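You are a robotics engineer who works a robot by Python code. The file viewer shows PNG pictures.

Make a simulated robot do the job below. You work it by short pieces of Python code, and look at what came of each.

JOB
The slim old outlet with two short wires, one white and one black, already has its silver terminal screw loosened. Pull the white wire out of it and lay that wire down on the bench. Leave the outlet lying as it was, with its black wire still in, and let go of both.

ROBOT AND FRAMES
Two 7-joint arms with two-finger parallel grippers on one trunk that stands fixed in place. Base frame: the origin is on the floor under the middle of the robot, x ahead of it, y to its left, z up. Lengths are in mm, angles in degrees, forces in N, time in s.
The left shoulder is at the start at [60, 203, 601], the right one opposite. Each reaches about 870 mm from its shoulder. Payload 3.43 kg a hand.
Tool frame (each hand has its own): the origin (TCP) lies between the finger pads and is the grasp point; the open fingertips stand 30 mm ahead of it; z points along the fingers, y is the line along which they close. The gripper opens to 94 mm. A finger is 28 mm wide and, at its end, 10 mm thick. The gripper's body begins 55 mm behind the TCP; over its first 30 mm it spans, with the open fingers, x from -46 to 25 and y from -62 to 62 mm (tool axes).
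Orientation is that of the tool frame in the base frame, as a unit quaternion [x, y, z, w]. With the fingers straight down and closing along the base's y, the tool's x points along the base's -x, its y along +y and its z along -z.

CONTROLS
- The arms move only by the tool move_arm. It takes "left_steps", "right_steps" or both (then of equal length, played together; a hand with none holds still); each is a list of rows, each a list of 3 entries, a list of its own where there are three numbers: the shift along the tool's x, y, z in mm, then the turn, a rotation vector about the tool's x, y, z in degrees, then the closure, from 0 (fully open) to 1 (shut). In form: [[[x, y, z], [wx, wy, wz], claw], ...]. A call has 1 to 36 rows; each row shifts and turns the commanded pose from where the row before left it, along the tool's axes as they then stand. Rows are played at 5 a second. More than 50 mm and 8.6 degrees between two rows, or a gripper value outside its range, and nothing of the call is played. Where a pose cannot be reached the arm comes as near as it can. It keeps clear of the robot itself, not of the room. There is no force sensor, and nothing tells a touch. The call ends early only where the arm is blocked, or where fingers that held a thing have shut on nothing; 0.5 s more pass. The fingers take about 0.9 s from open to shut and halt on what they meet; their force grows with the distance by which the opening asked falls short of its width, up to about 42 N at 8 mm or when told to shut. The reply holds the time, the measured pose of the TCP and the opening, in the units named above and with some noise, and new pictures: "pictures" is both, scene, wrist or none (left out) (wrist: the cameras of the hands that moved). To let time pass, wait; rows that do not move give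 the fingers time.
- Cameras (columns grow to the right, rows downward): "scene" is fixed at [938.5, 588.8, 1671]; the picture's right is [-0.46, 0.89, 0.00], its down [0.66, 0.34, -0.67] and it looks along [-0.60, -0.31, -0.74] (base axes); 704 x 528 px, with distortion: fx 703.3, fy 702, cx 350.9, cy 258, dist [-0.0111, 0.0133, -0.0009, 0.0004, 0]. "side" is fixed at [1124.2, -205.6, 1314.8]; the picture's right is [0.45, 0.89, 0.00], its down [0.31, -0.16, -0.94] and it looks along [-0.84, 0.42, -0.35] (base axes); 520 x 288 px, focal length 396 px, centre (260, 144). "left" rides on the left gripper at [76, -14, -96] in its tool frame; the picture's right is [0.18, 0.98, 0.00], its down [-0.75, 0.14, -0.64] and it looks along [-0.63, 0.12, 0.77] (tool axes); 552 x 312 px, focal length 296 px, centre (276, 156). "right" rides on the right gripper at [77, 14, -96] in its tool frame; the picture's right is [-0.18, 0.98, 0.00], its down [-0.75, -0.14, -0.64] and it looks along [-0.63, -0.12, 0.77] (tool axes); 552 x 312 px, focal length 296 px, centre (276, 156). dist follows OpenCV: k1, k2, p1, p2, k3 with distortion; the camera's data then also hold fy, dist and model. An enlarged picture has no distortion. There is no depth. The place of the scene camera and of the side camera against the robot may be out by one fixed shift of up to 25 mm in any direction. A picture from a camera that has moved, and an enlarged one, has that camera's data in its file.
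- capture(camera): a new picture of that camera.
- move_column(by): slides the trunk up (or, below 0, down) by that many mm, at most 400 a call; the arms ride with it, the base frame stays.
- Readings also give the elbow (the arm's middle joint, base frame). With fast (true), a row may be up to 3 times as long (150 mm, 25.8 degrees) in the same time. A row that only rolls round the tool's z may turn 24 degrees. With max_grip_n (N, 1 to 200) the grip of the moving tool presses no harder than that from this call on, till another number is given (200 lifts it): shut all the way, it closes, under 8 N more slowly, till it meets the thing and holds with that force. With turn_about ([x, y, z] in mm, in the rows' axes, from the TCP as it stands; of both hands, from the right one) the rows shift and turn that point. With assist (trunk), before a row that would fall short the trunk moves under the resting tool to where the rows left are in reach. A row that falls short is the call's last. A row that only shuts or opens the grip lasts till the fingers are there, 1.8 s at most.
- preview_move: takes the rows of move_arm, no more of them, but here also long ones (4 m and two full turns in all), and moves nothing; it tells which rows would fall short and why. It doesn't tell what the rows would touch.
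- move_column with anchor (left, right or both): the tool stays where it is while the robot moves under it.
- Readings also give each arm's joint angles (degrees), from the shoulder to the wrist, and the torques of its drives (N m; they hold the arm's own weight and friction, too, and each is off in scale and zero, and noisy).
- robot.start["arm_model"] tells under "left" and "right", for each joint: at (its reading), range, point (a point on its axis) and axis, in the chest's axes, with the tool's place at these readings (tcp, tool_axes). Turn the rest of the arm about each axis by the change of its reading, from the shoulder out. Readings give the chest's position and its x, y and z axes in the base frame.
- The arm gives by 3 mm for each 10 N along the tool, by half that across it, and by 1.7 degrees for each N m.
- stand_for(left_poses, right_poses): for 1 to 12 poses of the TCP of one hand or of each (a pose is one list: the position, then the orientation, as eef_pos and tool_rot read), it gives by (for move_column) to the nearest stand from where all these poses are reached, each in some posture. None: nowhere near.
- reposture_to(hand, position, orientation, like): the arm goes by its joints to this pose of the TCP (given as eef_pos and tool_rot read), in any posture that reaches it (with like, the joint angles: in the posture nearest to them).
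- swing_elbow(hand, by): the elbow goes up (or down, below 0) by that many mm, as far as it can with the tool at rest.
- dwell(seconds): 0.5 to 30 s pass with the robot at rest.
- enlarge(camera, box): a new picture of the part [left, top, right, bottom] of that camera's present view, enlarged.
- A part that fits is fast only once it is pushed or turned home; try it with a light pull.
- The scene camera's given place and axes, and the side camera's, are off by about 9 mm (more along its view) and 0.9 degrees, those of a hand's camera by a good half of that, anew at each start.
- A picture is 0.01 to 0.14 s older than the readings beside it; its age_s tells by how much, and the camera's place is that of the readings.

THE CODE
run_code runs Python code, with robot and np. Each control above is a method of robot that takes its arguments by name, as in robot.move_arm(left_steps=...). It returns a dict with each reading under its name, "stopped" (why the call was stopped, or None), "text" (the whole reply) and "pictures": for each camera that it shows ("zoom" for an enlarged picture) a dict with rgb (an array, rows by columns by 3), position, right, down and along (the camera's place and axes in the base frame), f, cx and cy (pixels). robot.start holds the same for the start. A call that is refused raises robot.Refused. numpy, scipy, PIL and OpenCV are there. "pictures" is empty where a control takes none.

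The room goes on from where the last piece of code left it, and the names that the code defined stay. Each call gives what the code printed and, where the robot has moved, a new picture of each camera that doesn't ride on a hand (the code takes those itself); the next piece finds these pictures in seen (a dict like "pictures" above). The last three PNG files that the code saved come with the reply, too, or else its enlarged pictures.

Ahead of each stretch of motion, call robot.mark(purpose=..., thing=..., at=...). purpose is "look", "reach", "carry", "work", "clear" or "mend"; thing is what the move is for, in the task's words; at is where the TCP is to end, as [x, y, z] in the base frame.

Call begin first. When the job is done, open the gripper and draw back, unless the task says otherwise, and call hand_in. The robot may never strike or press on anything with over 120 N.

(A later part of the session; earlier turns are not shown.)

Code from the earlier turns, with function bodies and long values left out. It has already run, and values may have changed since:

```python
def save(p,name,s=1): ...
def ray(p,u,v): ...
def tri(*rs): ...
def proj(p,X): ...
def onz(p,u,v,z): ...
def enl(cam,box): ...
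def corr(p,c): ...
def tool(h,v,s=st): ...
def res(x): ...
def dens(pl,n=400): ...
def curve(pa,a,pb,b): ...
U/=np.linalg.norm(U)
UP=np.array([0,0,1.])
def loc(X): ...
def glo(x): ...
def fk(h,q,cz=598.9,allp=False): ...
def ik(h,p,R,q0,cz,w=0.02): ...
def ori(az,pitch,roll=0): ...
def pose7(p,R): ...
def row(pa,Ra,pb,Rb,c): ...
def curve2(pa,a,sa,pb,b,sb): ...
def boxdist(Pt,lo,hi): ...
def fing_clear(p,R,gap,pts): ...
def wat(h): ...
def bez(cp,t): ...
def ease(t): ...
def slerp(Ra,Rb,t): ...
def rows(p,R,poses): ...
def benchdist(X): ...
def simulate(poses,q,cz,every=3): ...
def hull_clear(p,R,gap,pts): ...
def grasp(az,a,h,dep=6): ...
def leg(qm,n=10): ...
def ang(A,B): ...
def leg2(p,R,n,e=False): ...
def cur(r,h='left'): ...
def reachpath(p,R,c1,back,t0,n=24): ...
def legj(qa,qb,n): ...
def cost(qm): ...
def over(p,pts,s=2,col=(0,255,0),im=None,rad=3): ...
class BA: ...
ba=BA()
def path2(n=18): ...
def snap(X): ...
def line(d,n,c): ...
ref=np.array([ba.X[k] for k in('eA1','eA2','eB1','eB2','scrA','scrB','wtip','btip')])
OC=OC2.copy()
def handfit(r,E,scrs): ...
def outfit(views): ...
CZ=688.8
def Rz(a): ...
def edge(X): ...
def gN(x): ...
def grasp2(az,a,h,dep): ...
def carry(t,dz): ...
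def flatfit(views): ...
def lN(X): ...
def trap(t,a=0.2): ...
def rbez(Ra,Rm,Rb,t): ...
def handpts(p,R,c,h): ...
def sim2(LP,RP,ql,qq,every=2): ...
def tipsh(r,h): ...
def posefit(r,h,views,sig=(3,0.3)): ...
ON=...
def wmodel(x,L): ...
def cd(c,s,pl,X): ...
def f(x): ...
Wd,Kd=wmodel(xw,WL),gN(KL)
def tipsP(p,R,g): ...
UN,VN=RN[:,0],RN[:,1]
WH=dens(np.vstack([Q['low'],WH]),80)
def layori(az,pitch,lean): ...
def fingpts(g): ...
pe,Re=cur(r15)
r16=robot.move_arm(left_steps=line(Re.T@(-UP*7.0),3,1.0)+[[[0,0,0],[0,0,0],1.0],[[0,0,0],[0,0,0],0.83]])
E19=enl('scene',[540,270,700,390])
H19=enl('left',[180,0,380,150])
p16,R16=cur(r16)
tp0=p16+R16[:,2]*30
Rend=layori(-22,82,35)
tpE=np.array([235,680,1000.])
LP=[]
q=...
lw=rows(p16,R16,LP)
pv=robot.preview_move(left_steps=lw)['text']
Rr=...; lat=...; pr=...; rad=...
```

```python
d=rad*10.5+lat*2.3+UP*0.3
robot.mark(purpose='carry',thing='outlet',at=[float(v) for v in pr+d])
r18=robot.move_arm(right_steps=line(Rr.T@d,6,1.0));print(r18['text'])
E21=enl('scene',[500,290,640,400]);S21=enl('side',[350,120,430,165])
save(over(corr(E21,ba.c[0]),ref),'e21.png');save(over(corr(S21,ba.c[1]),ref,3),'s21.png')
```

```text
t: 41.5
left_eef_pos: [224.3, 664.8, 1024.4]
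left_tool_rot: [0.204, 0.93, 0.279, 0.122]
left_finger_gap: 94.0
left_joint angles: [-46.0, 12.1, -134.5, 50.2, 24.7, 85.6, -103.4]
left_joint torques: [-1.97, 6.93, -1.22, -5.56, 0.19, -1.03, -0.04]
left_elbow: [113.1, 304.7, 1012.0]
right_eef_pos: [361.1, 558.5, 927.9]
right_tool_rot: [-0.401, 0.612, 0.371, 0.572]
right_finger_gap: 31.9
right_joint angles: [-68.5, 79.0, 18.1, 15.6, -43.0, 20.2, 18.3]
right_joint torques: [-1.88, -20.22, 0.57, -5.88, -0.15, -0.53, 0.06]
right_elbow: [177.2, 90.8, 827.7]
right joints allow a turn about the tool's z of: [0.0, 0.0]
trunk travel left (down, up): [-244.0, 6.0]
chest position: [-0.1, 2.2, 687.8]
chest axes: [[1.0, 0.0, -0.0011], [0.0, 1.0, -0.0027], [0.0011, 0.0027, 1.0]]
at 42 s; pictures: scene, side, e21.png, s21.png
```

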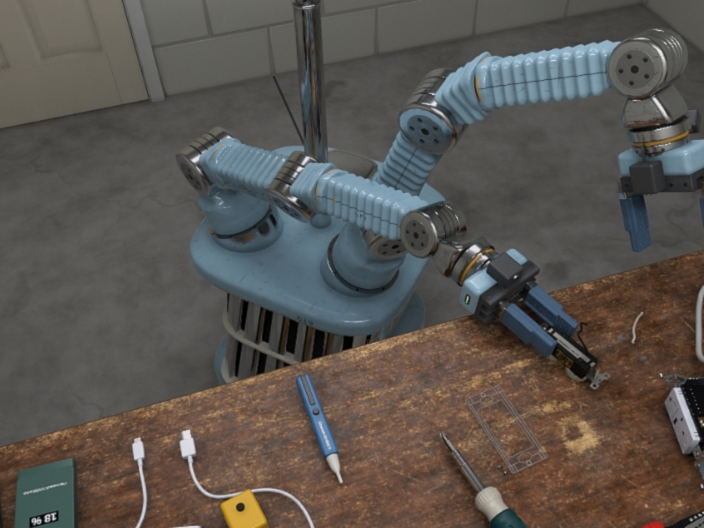

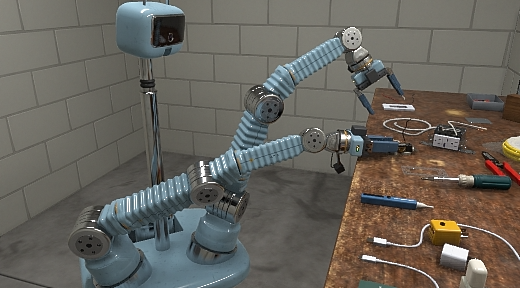

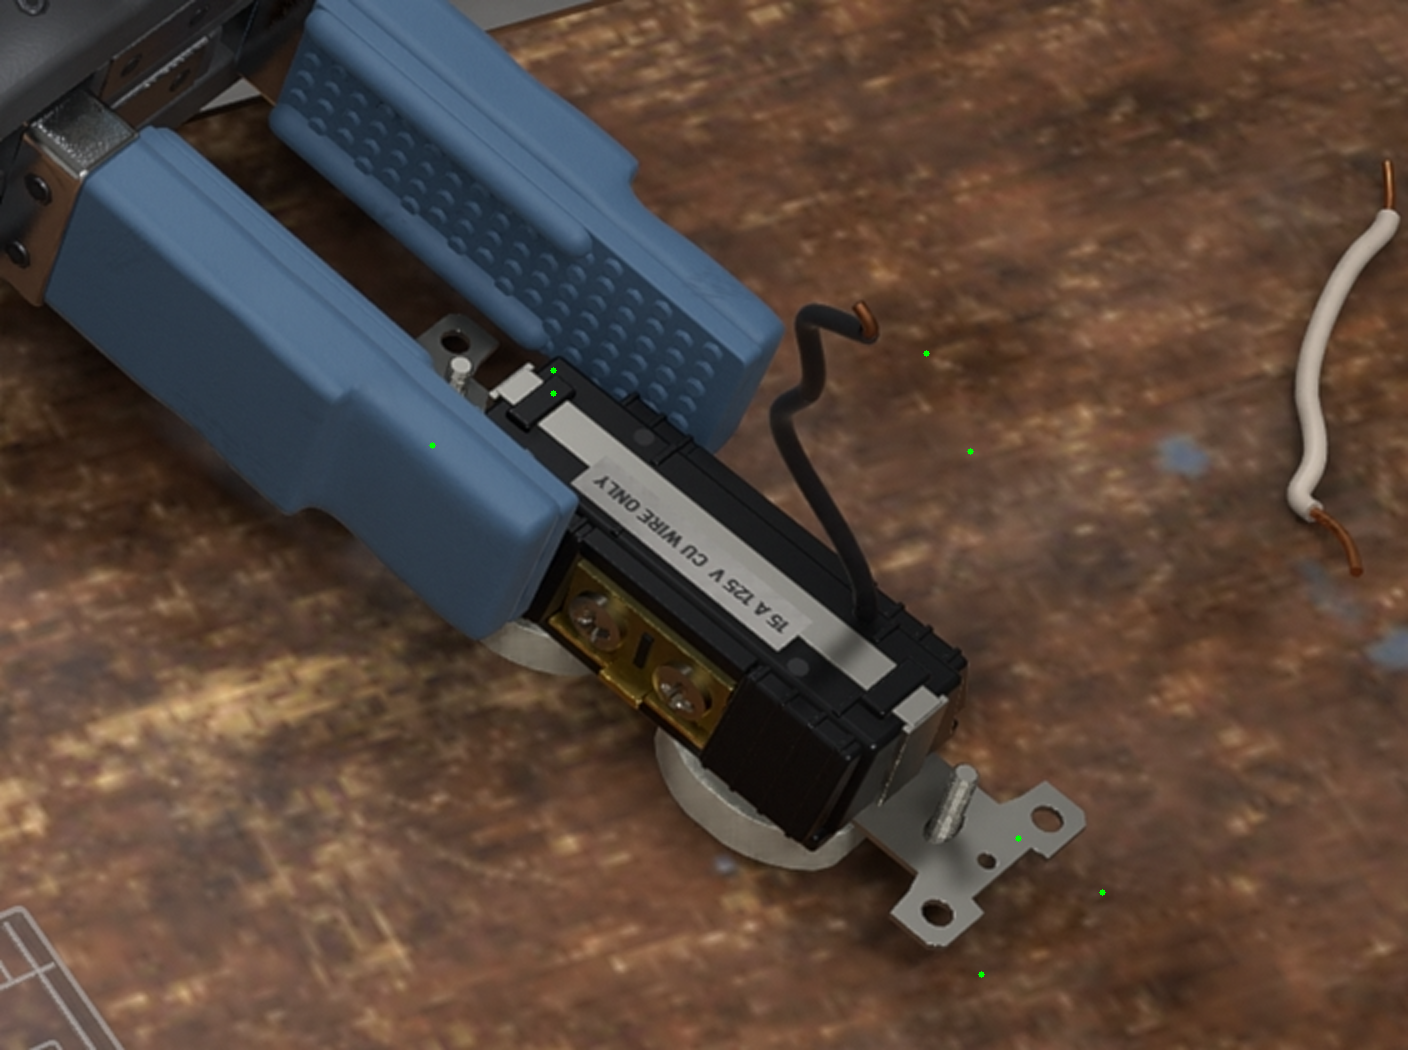

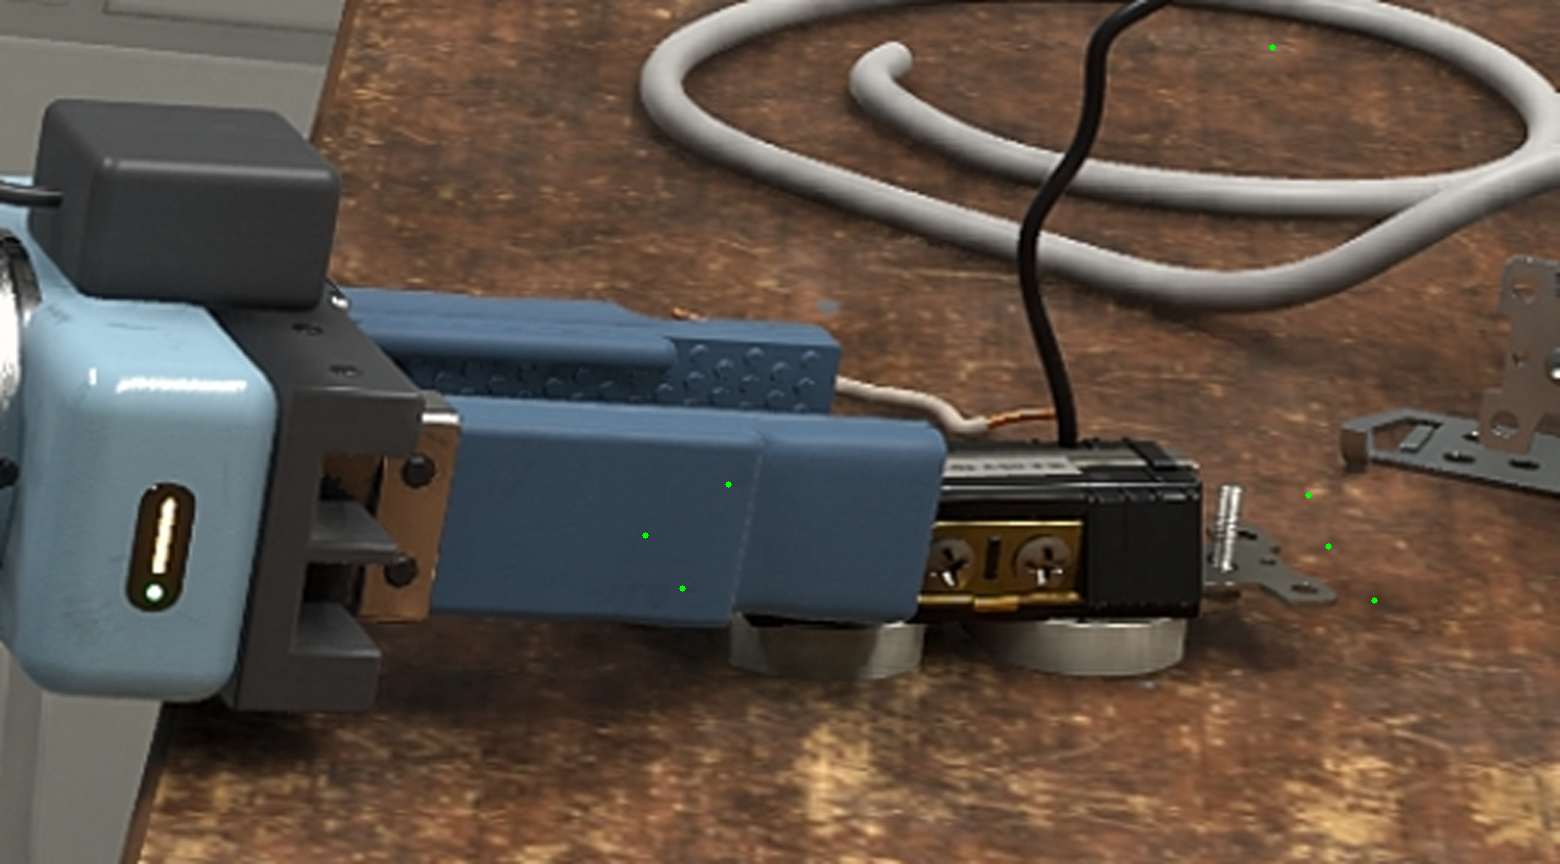

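```python
pr,Rr=cur(r18,'right');tp0=pr+Rr[:,2]*30;tpE=np.array([350,455,975.]);Rend=ori(62,20)
robot.mark(purpose='clear',thing='outlet',at=[float(v) for v in tpE-Rend[:,2]*30])
RP=[(pr,Rr,0.35)];N=14
for i in range(1,N+1):
    t=ease(i/N)**1.25;R=slerp(Rr,Rend,t);RP.append((bez([tp0,tp0-UN*85+UP*18,tpE],t)-R[:,2]*30,R,float(0.35*(1-min(1,i/6)))))
q=np.array(r18['right_joint angles'])
for p,R,c in RP:
    q,e=ik('right',p,R,q,CZ);print(q.round(),round(e),round(benchdist(handpts(p,R,c,'right')),1),lN(p+R[:,2]*30))
rw=rows(pr,Rr,RP);rw[0]=[[0,0,0],[0,0,0],0.35];pv=robot.preview_move(right_steps=rw)['text'];print(pv)
if pv.startswith('every'):
    r19=robot.move_arm(right_steps=rw);print(r19['text'])
    E22=enl('scene',[510,290,660,402]);S22=enl('side',[365,112,452,160])
    save(over(corr(E22,ba.c[0]),ref[:6]),'e22.png');save(S22,'s22.png',3)
    C4=enl('scene',[440,270,704,528]);save(C4,'c4.png',2)
```

```text
[-69.  81.  20.  13. -42.  21.  16.] 1 7.1 [-3.4 -3.  25.5]
[-69.  81.  20.  13. -42.  21.  16.] 1 7.4 [-4.2 -3.  25.7]
[-70.  84.  23.   5. -40.  25.   9.] 0 8.7 [-7.9 -3.1 26.5]
[-71.  85.  24.   2. -39.  28.   8.] 3 11.3 [-14.9  -3.2  28.1]
[-71.  84.  23.   2. -39.  31.   8.] 9 15.2 [-25.1  -3.6  30.5]
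[-71.  82.  23.   2. -39.  34.   8.] 15 20.1 [-37.9  -4.6  33.8]
[-71.  81.  23.   2. -38.  38.   8.] 21 24.4 [-52.3  -6.3  38. ]
[-72.  79.  22.   2. -38.  43.   8.] 27 29.5 [-67.5  -8.9  43. ]
[-72.  77.  22.   2. -38.  47.   8.] 31 35.1 [-82.5 -12.5  48.6]
[-72.  76.  22.   2. -37.  51.   8.] 34 41.2 [-96.4 -17.1  54.5]
[-72.  74.  21.   2. -37.  55.   7.] 35 47.2 [-108.6  -22.2   60.4]
[-72.  73.  21.   2. -36.  58.   7.] 35 52.8 [-118.5  -27.3   65.9]
[-72.  72.  21.   2. -36.  60.   7.] 34 57.5 [-125.9  -31.8   70.5]
[-71.  71.  20.   2. -35.  61.   7.] 33 60.7 [-130.5  -35.    73.6]
[-71.  71.  20.   2. -35.  62.   7.] 33 61.9 [-132.1  -36.2   74.7]
every row is in reach
t: 45.5
left_eef_pos: [224.5, 664.9, 1024.1]
left_tool_rot: [0.204, 0.93, 0.279, 0.122]
left_finger_gap: 94.0
left_joint angles: [-46.1, 12.1, -134.5, 50.5, 24.7, 85.5, -103.5]
left_joint torques: [-1.95, 6.78, -1.41, -5.92, 0.22, -0.87, -0.06]
left_elbow: [111.2, 304.0, 1015.5]
right_eef_pos: [335.1, 431.4, 986.1]
right_tool_rot: [-0.422, 0.701, 0.297, 0.493]
right_finger_gap: 93.7
right_joint angles: [-63.9, 46.5, 16.9, 55.7, -45.5, 32.8, 30.6]
right_joint torques: [-2.87, -15.98, 1.76, -7.53, -0.38, -1.04, 0.05]
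right_elbow: [172.7, -40.6, 972.1]
right joints allow a turn about the tool's z of: [190.0, -210.0]
trunk travel left (down, up): [-244.0, 6.0]
chest position: [1.3, 2.2, 687.9]
chest axes: [[1.0, 0.0, -0.0013], [0.0, 1.0, -0.0024], [0.0013, 0.0024, 1.0]]
at 45 s; pictures: scene, side, e22.png, s22.png, c4.png
```

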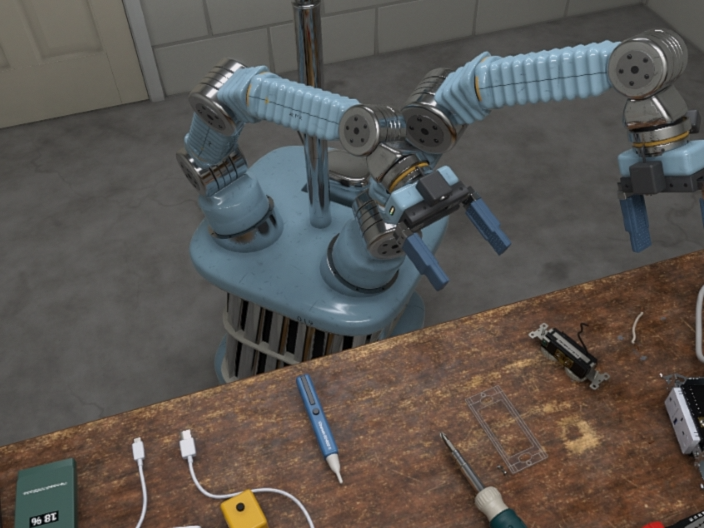

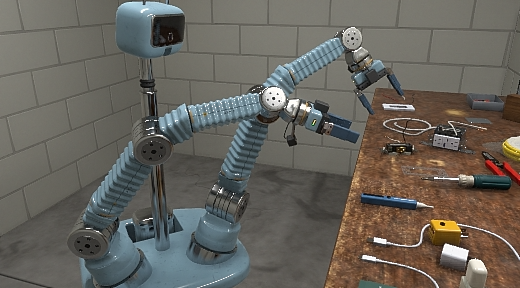

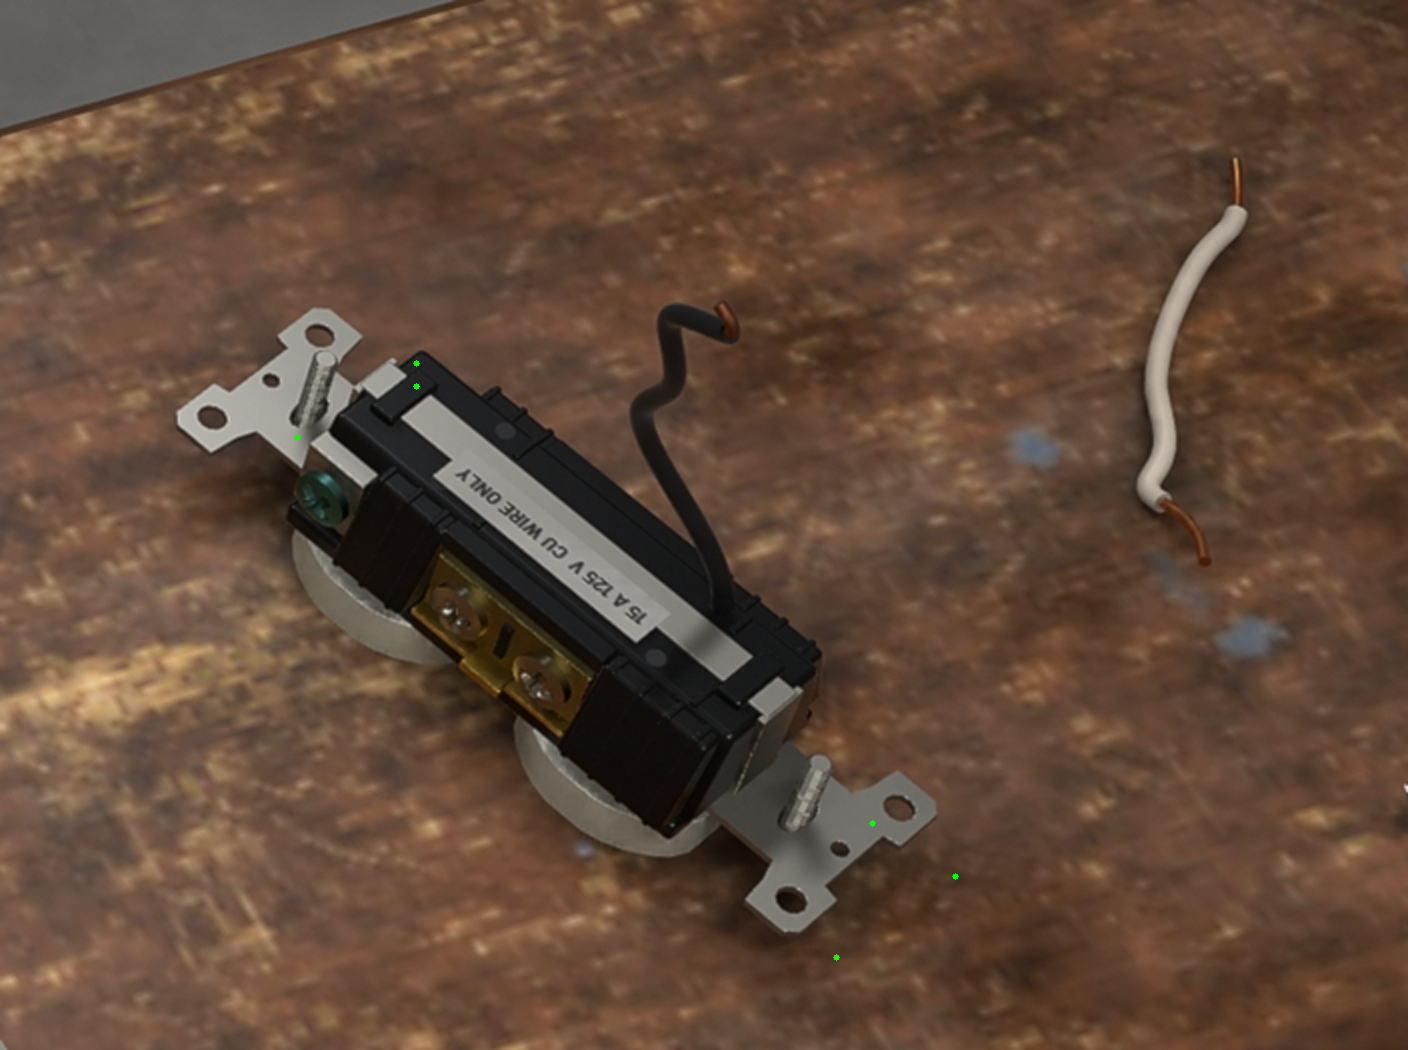

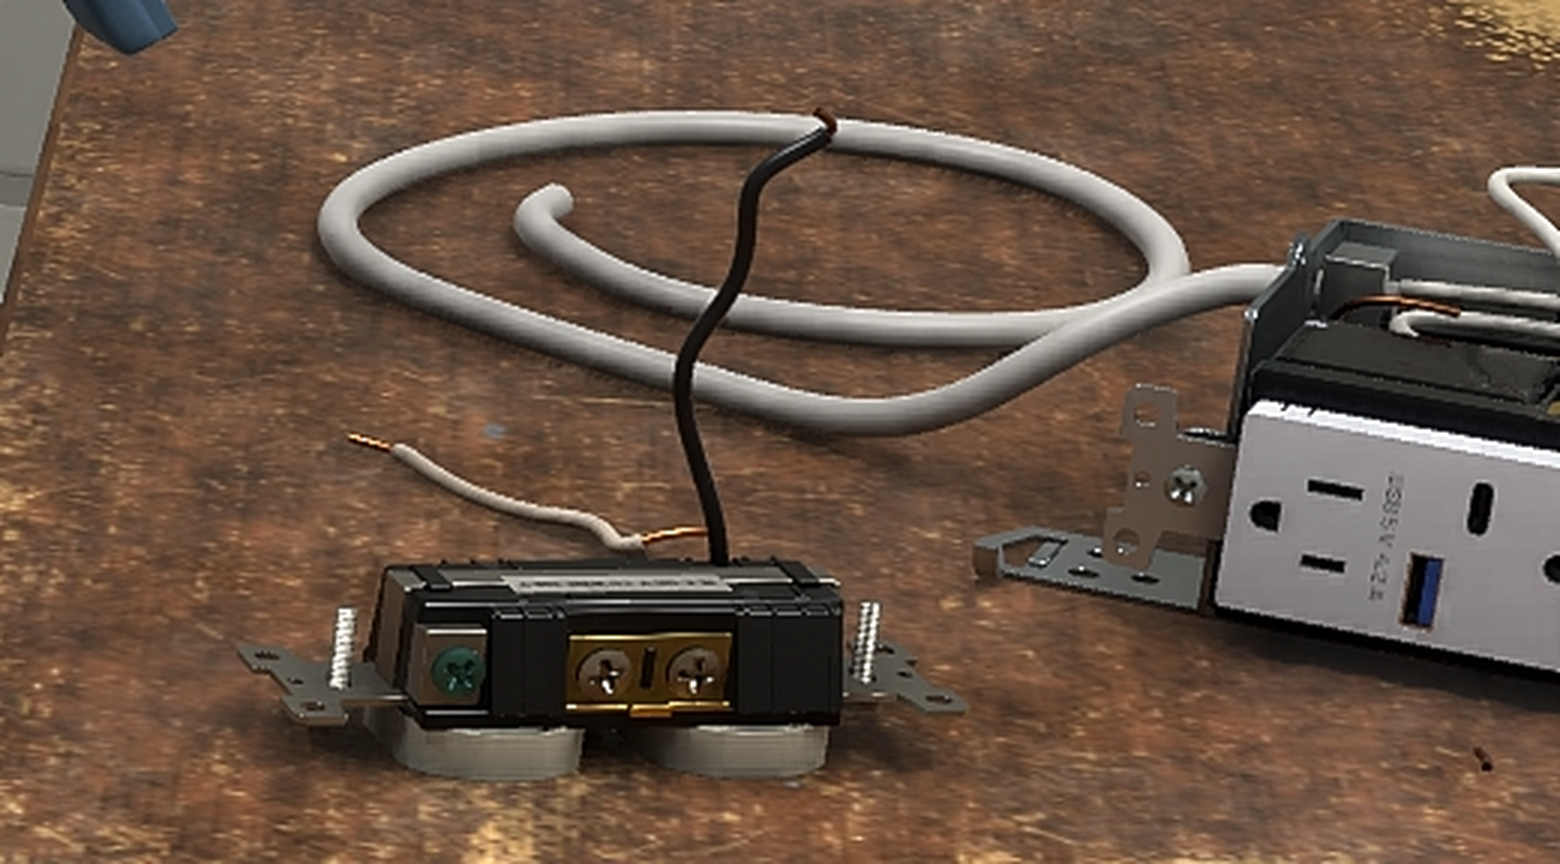

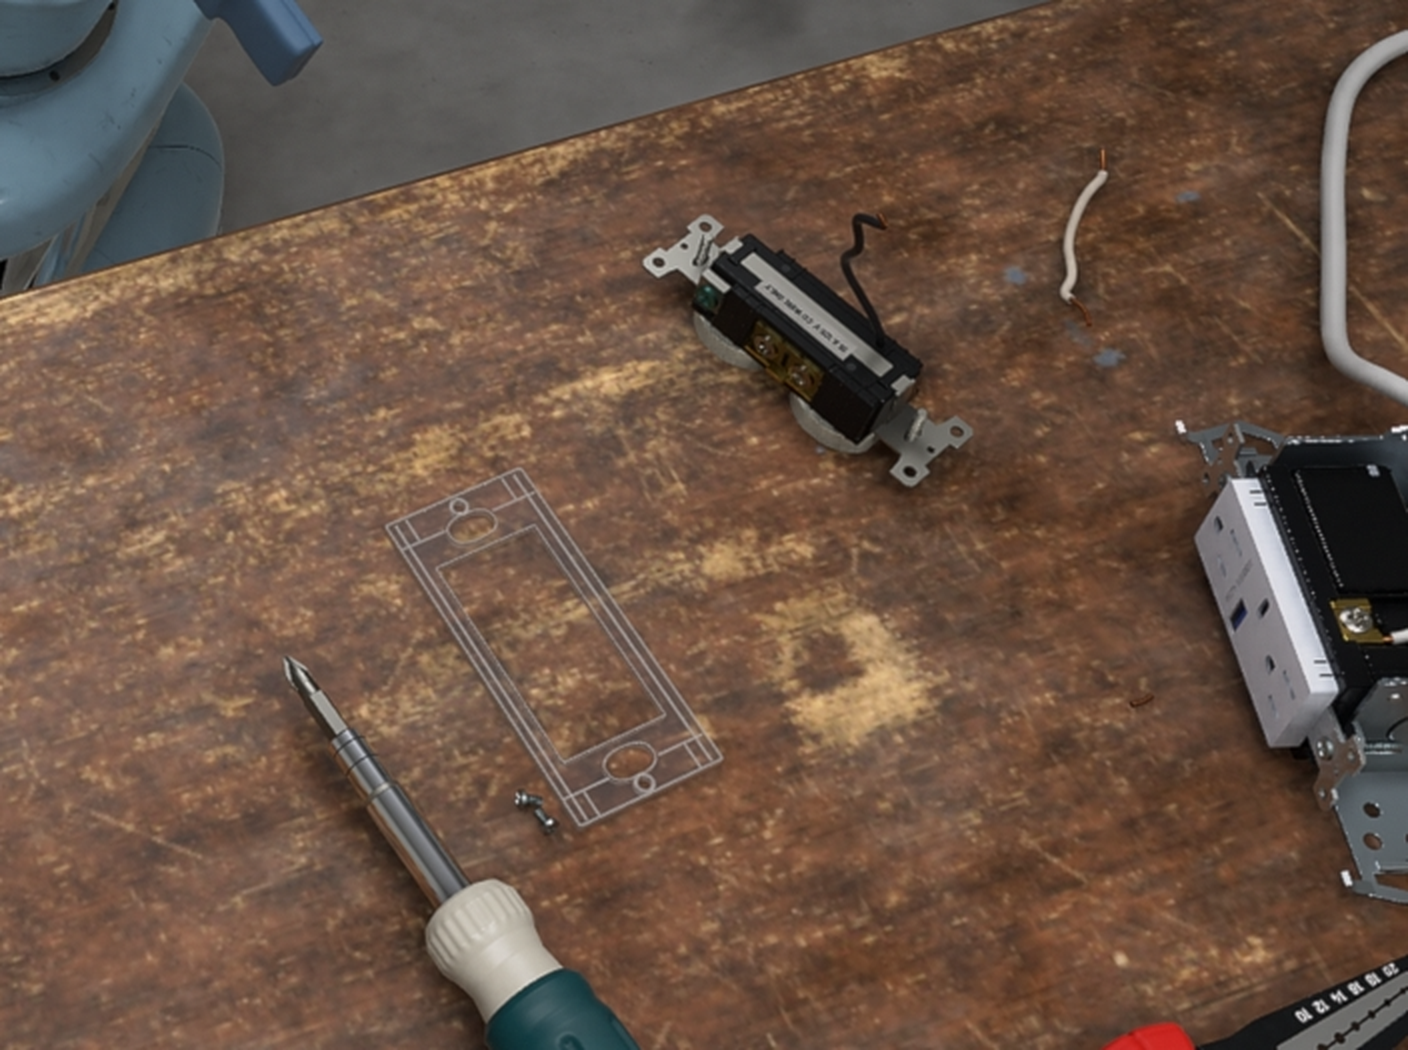

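```python
ce,cs_=corr(E22,ba.c[0]),corr(S22,ba.c[1])
OF,YF=flatfit([(ce,2,dict(eA1=(211,416),eA2=(319,335),scrA=(324,359),scrB=(820,763),eB1=(791,899),eB2=(899,807),btip=(721,304))),(cs_,3,dict(btip=(817,112),scrA=(347,609),scrB=(870,604)))])
print('moved',np.linalg.norm(OF-OC),'turned',YF-np.degrees(np.arctan2(U[1],U[0])))
for a,b in(((1235,159),(349,437)),((1238,208),(393,448)),((1163,502),(641,541))):
    x,e=tri(ray(ce,a[0]/2,a[1]/2),ray(cs_,b[0]/3,b[1]/3));print(x,edge(x),np.round(e,1))
```

```text
outlet [378.59, 597.58, 65.42] rms px 1.2
moved 10.626401489340596 turned 5.469580314199369
[252.9 664.9 901. ] [63.5] [0. 0.]
[261.6 667.  901.2] [71.2] [0.1 0.1]
[318.4 668.3 902.1] [112.2] [0.1 0.1]
at 45 s; pictures: none, as the robot has not moved
```

Request:
hand_in()

```text
Handed in.
```

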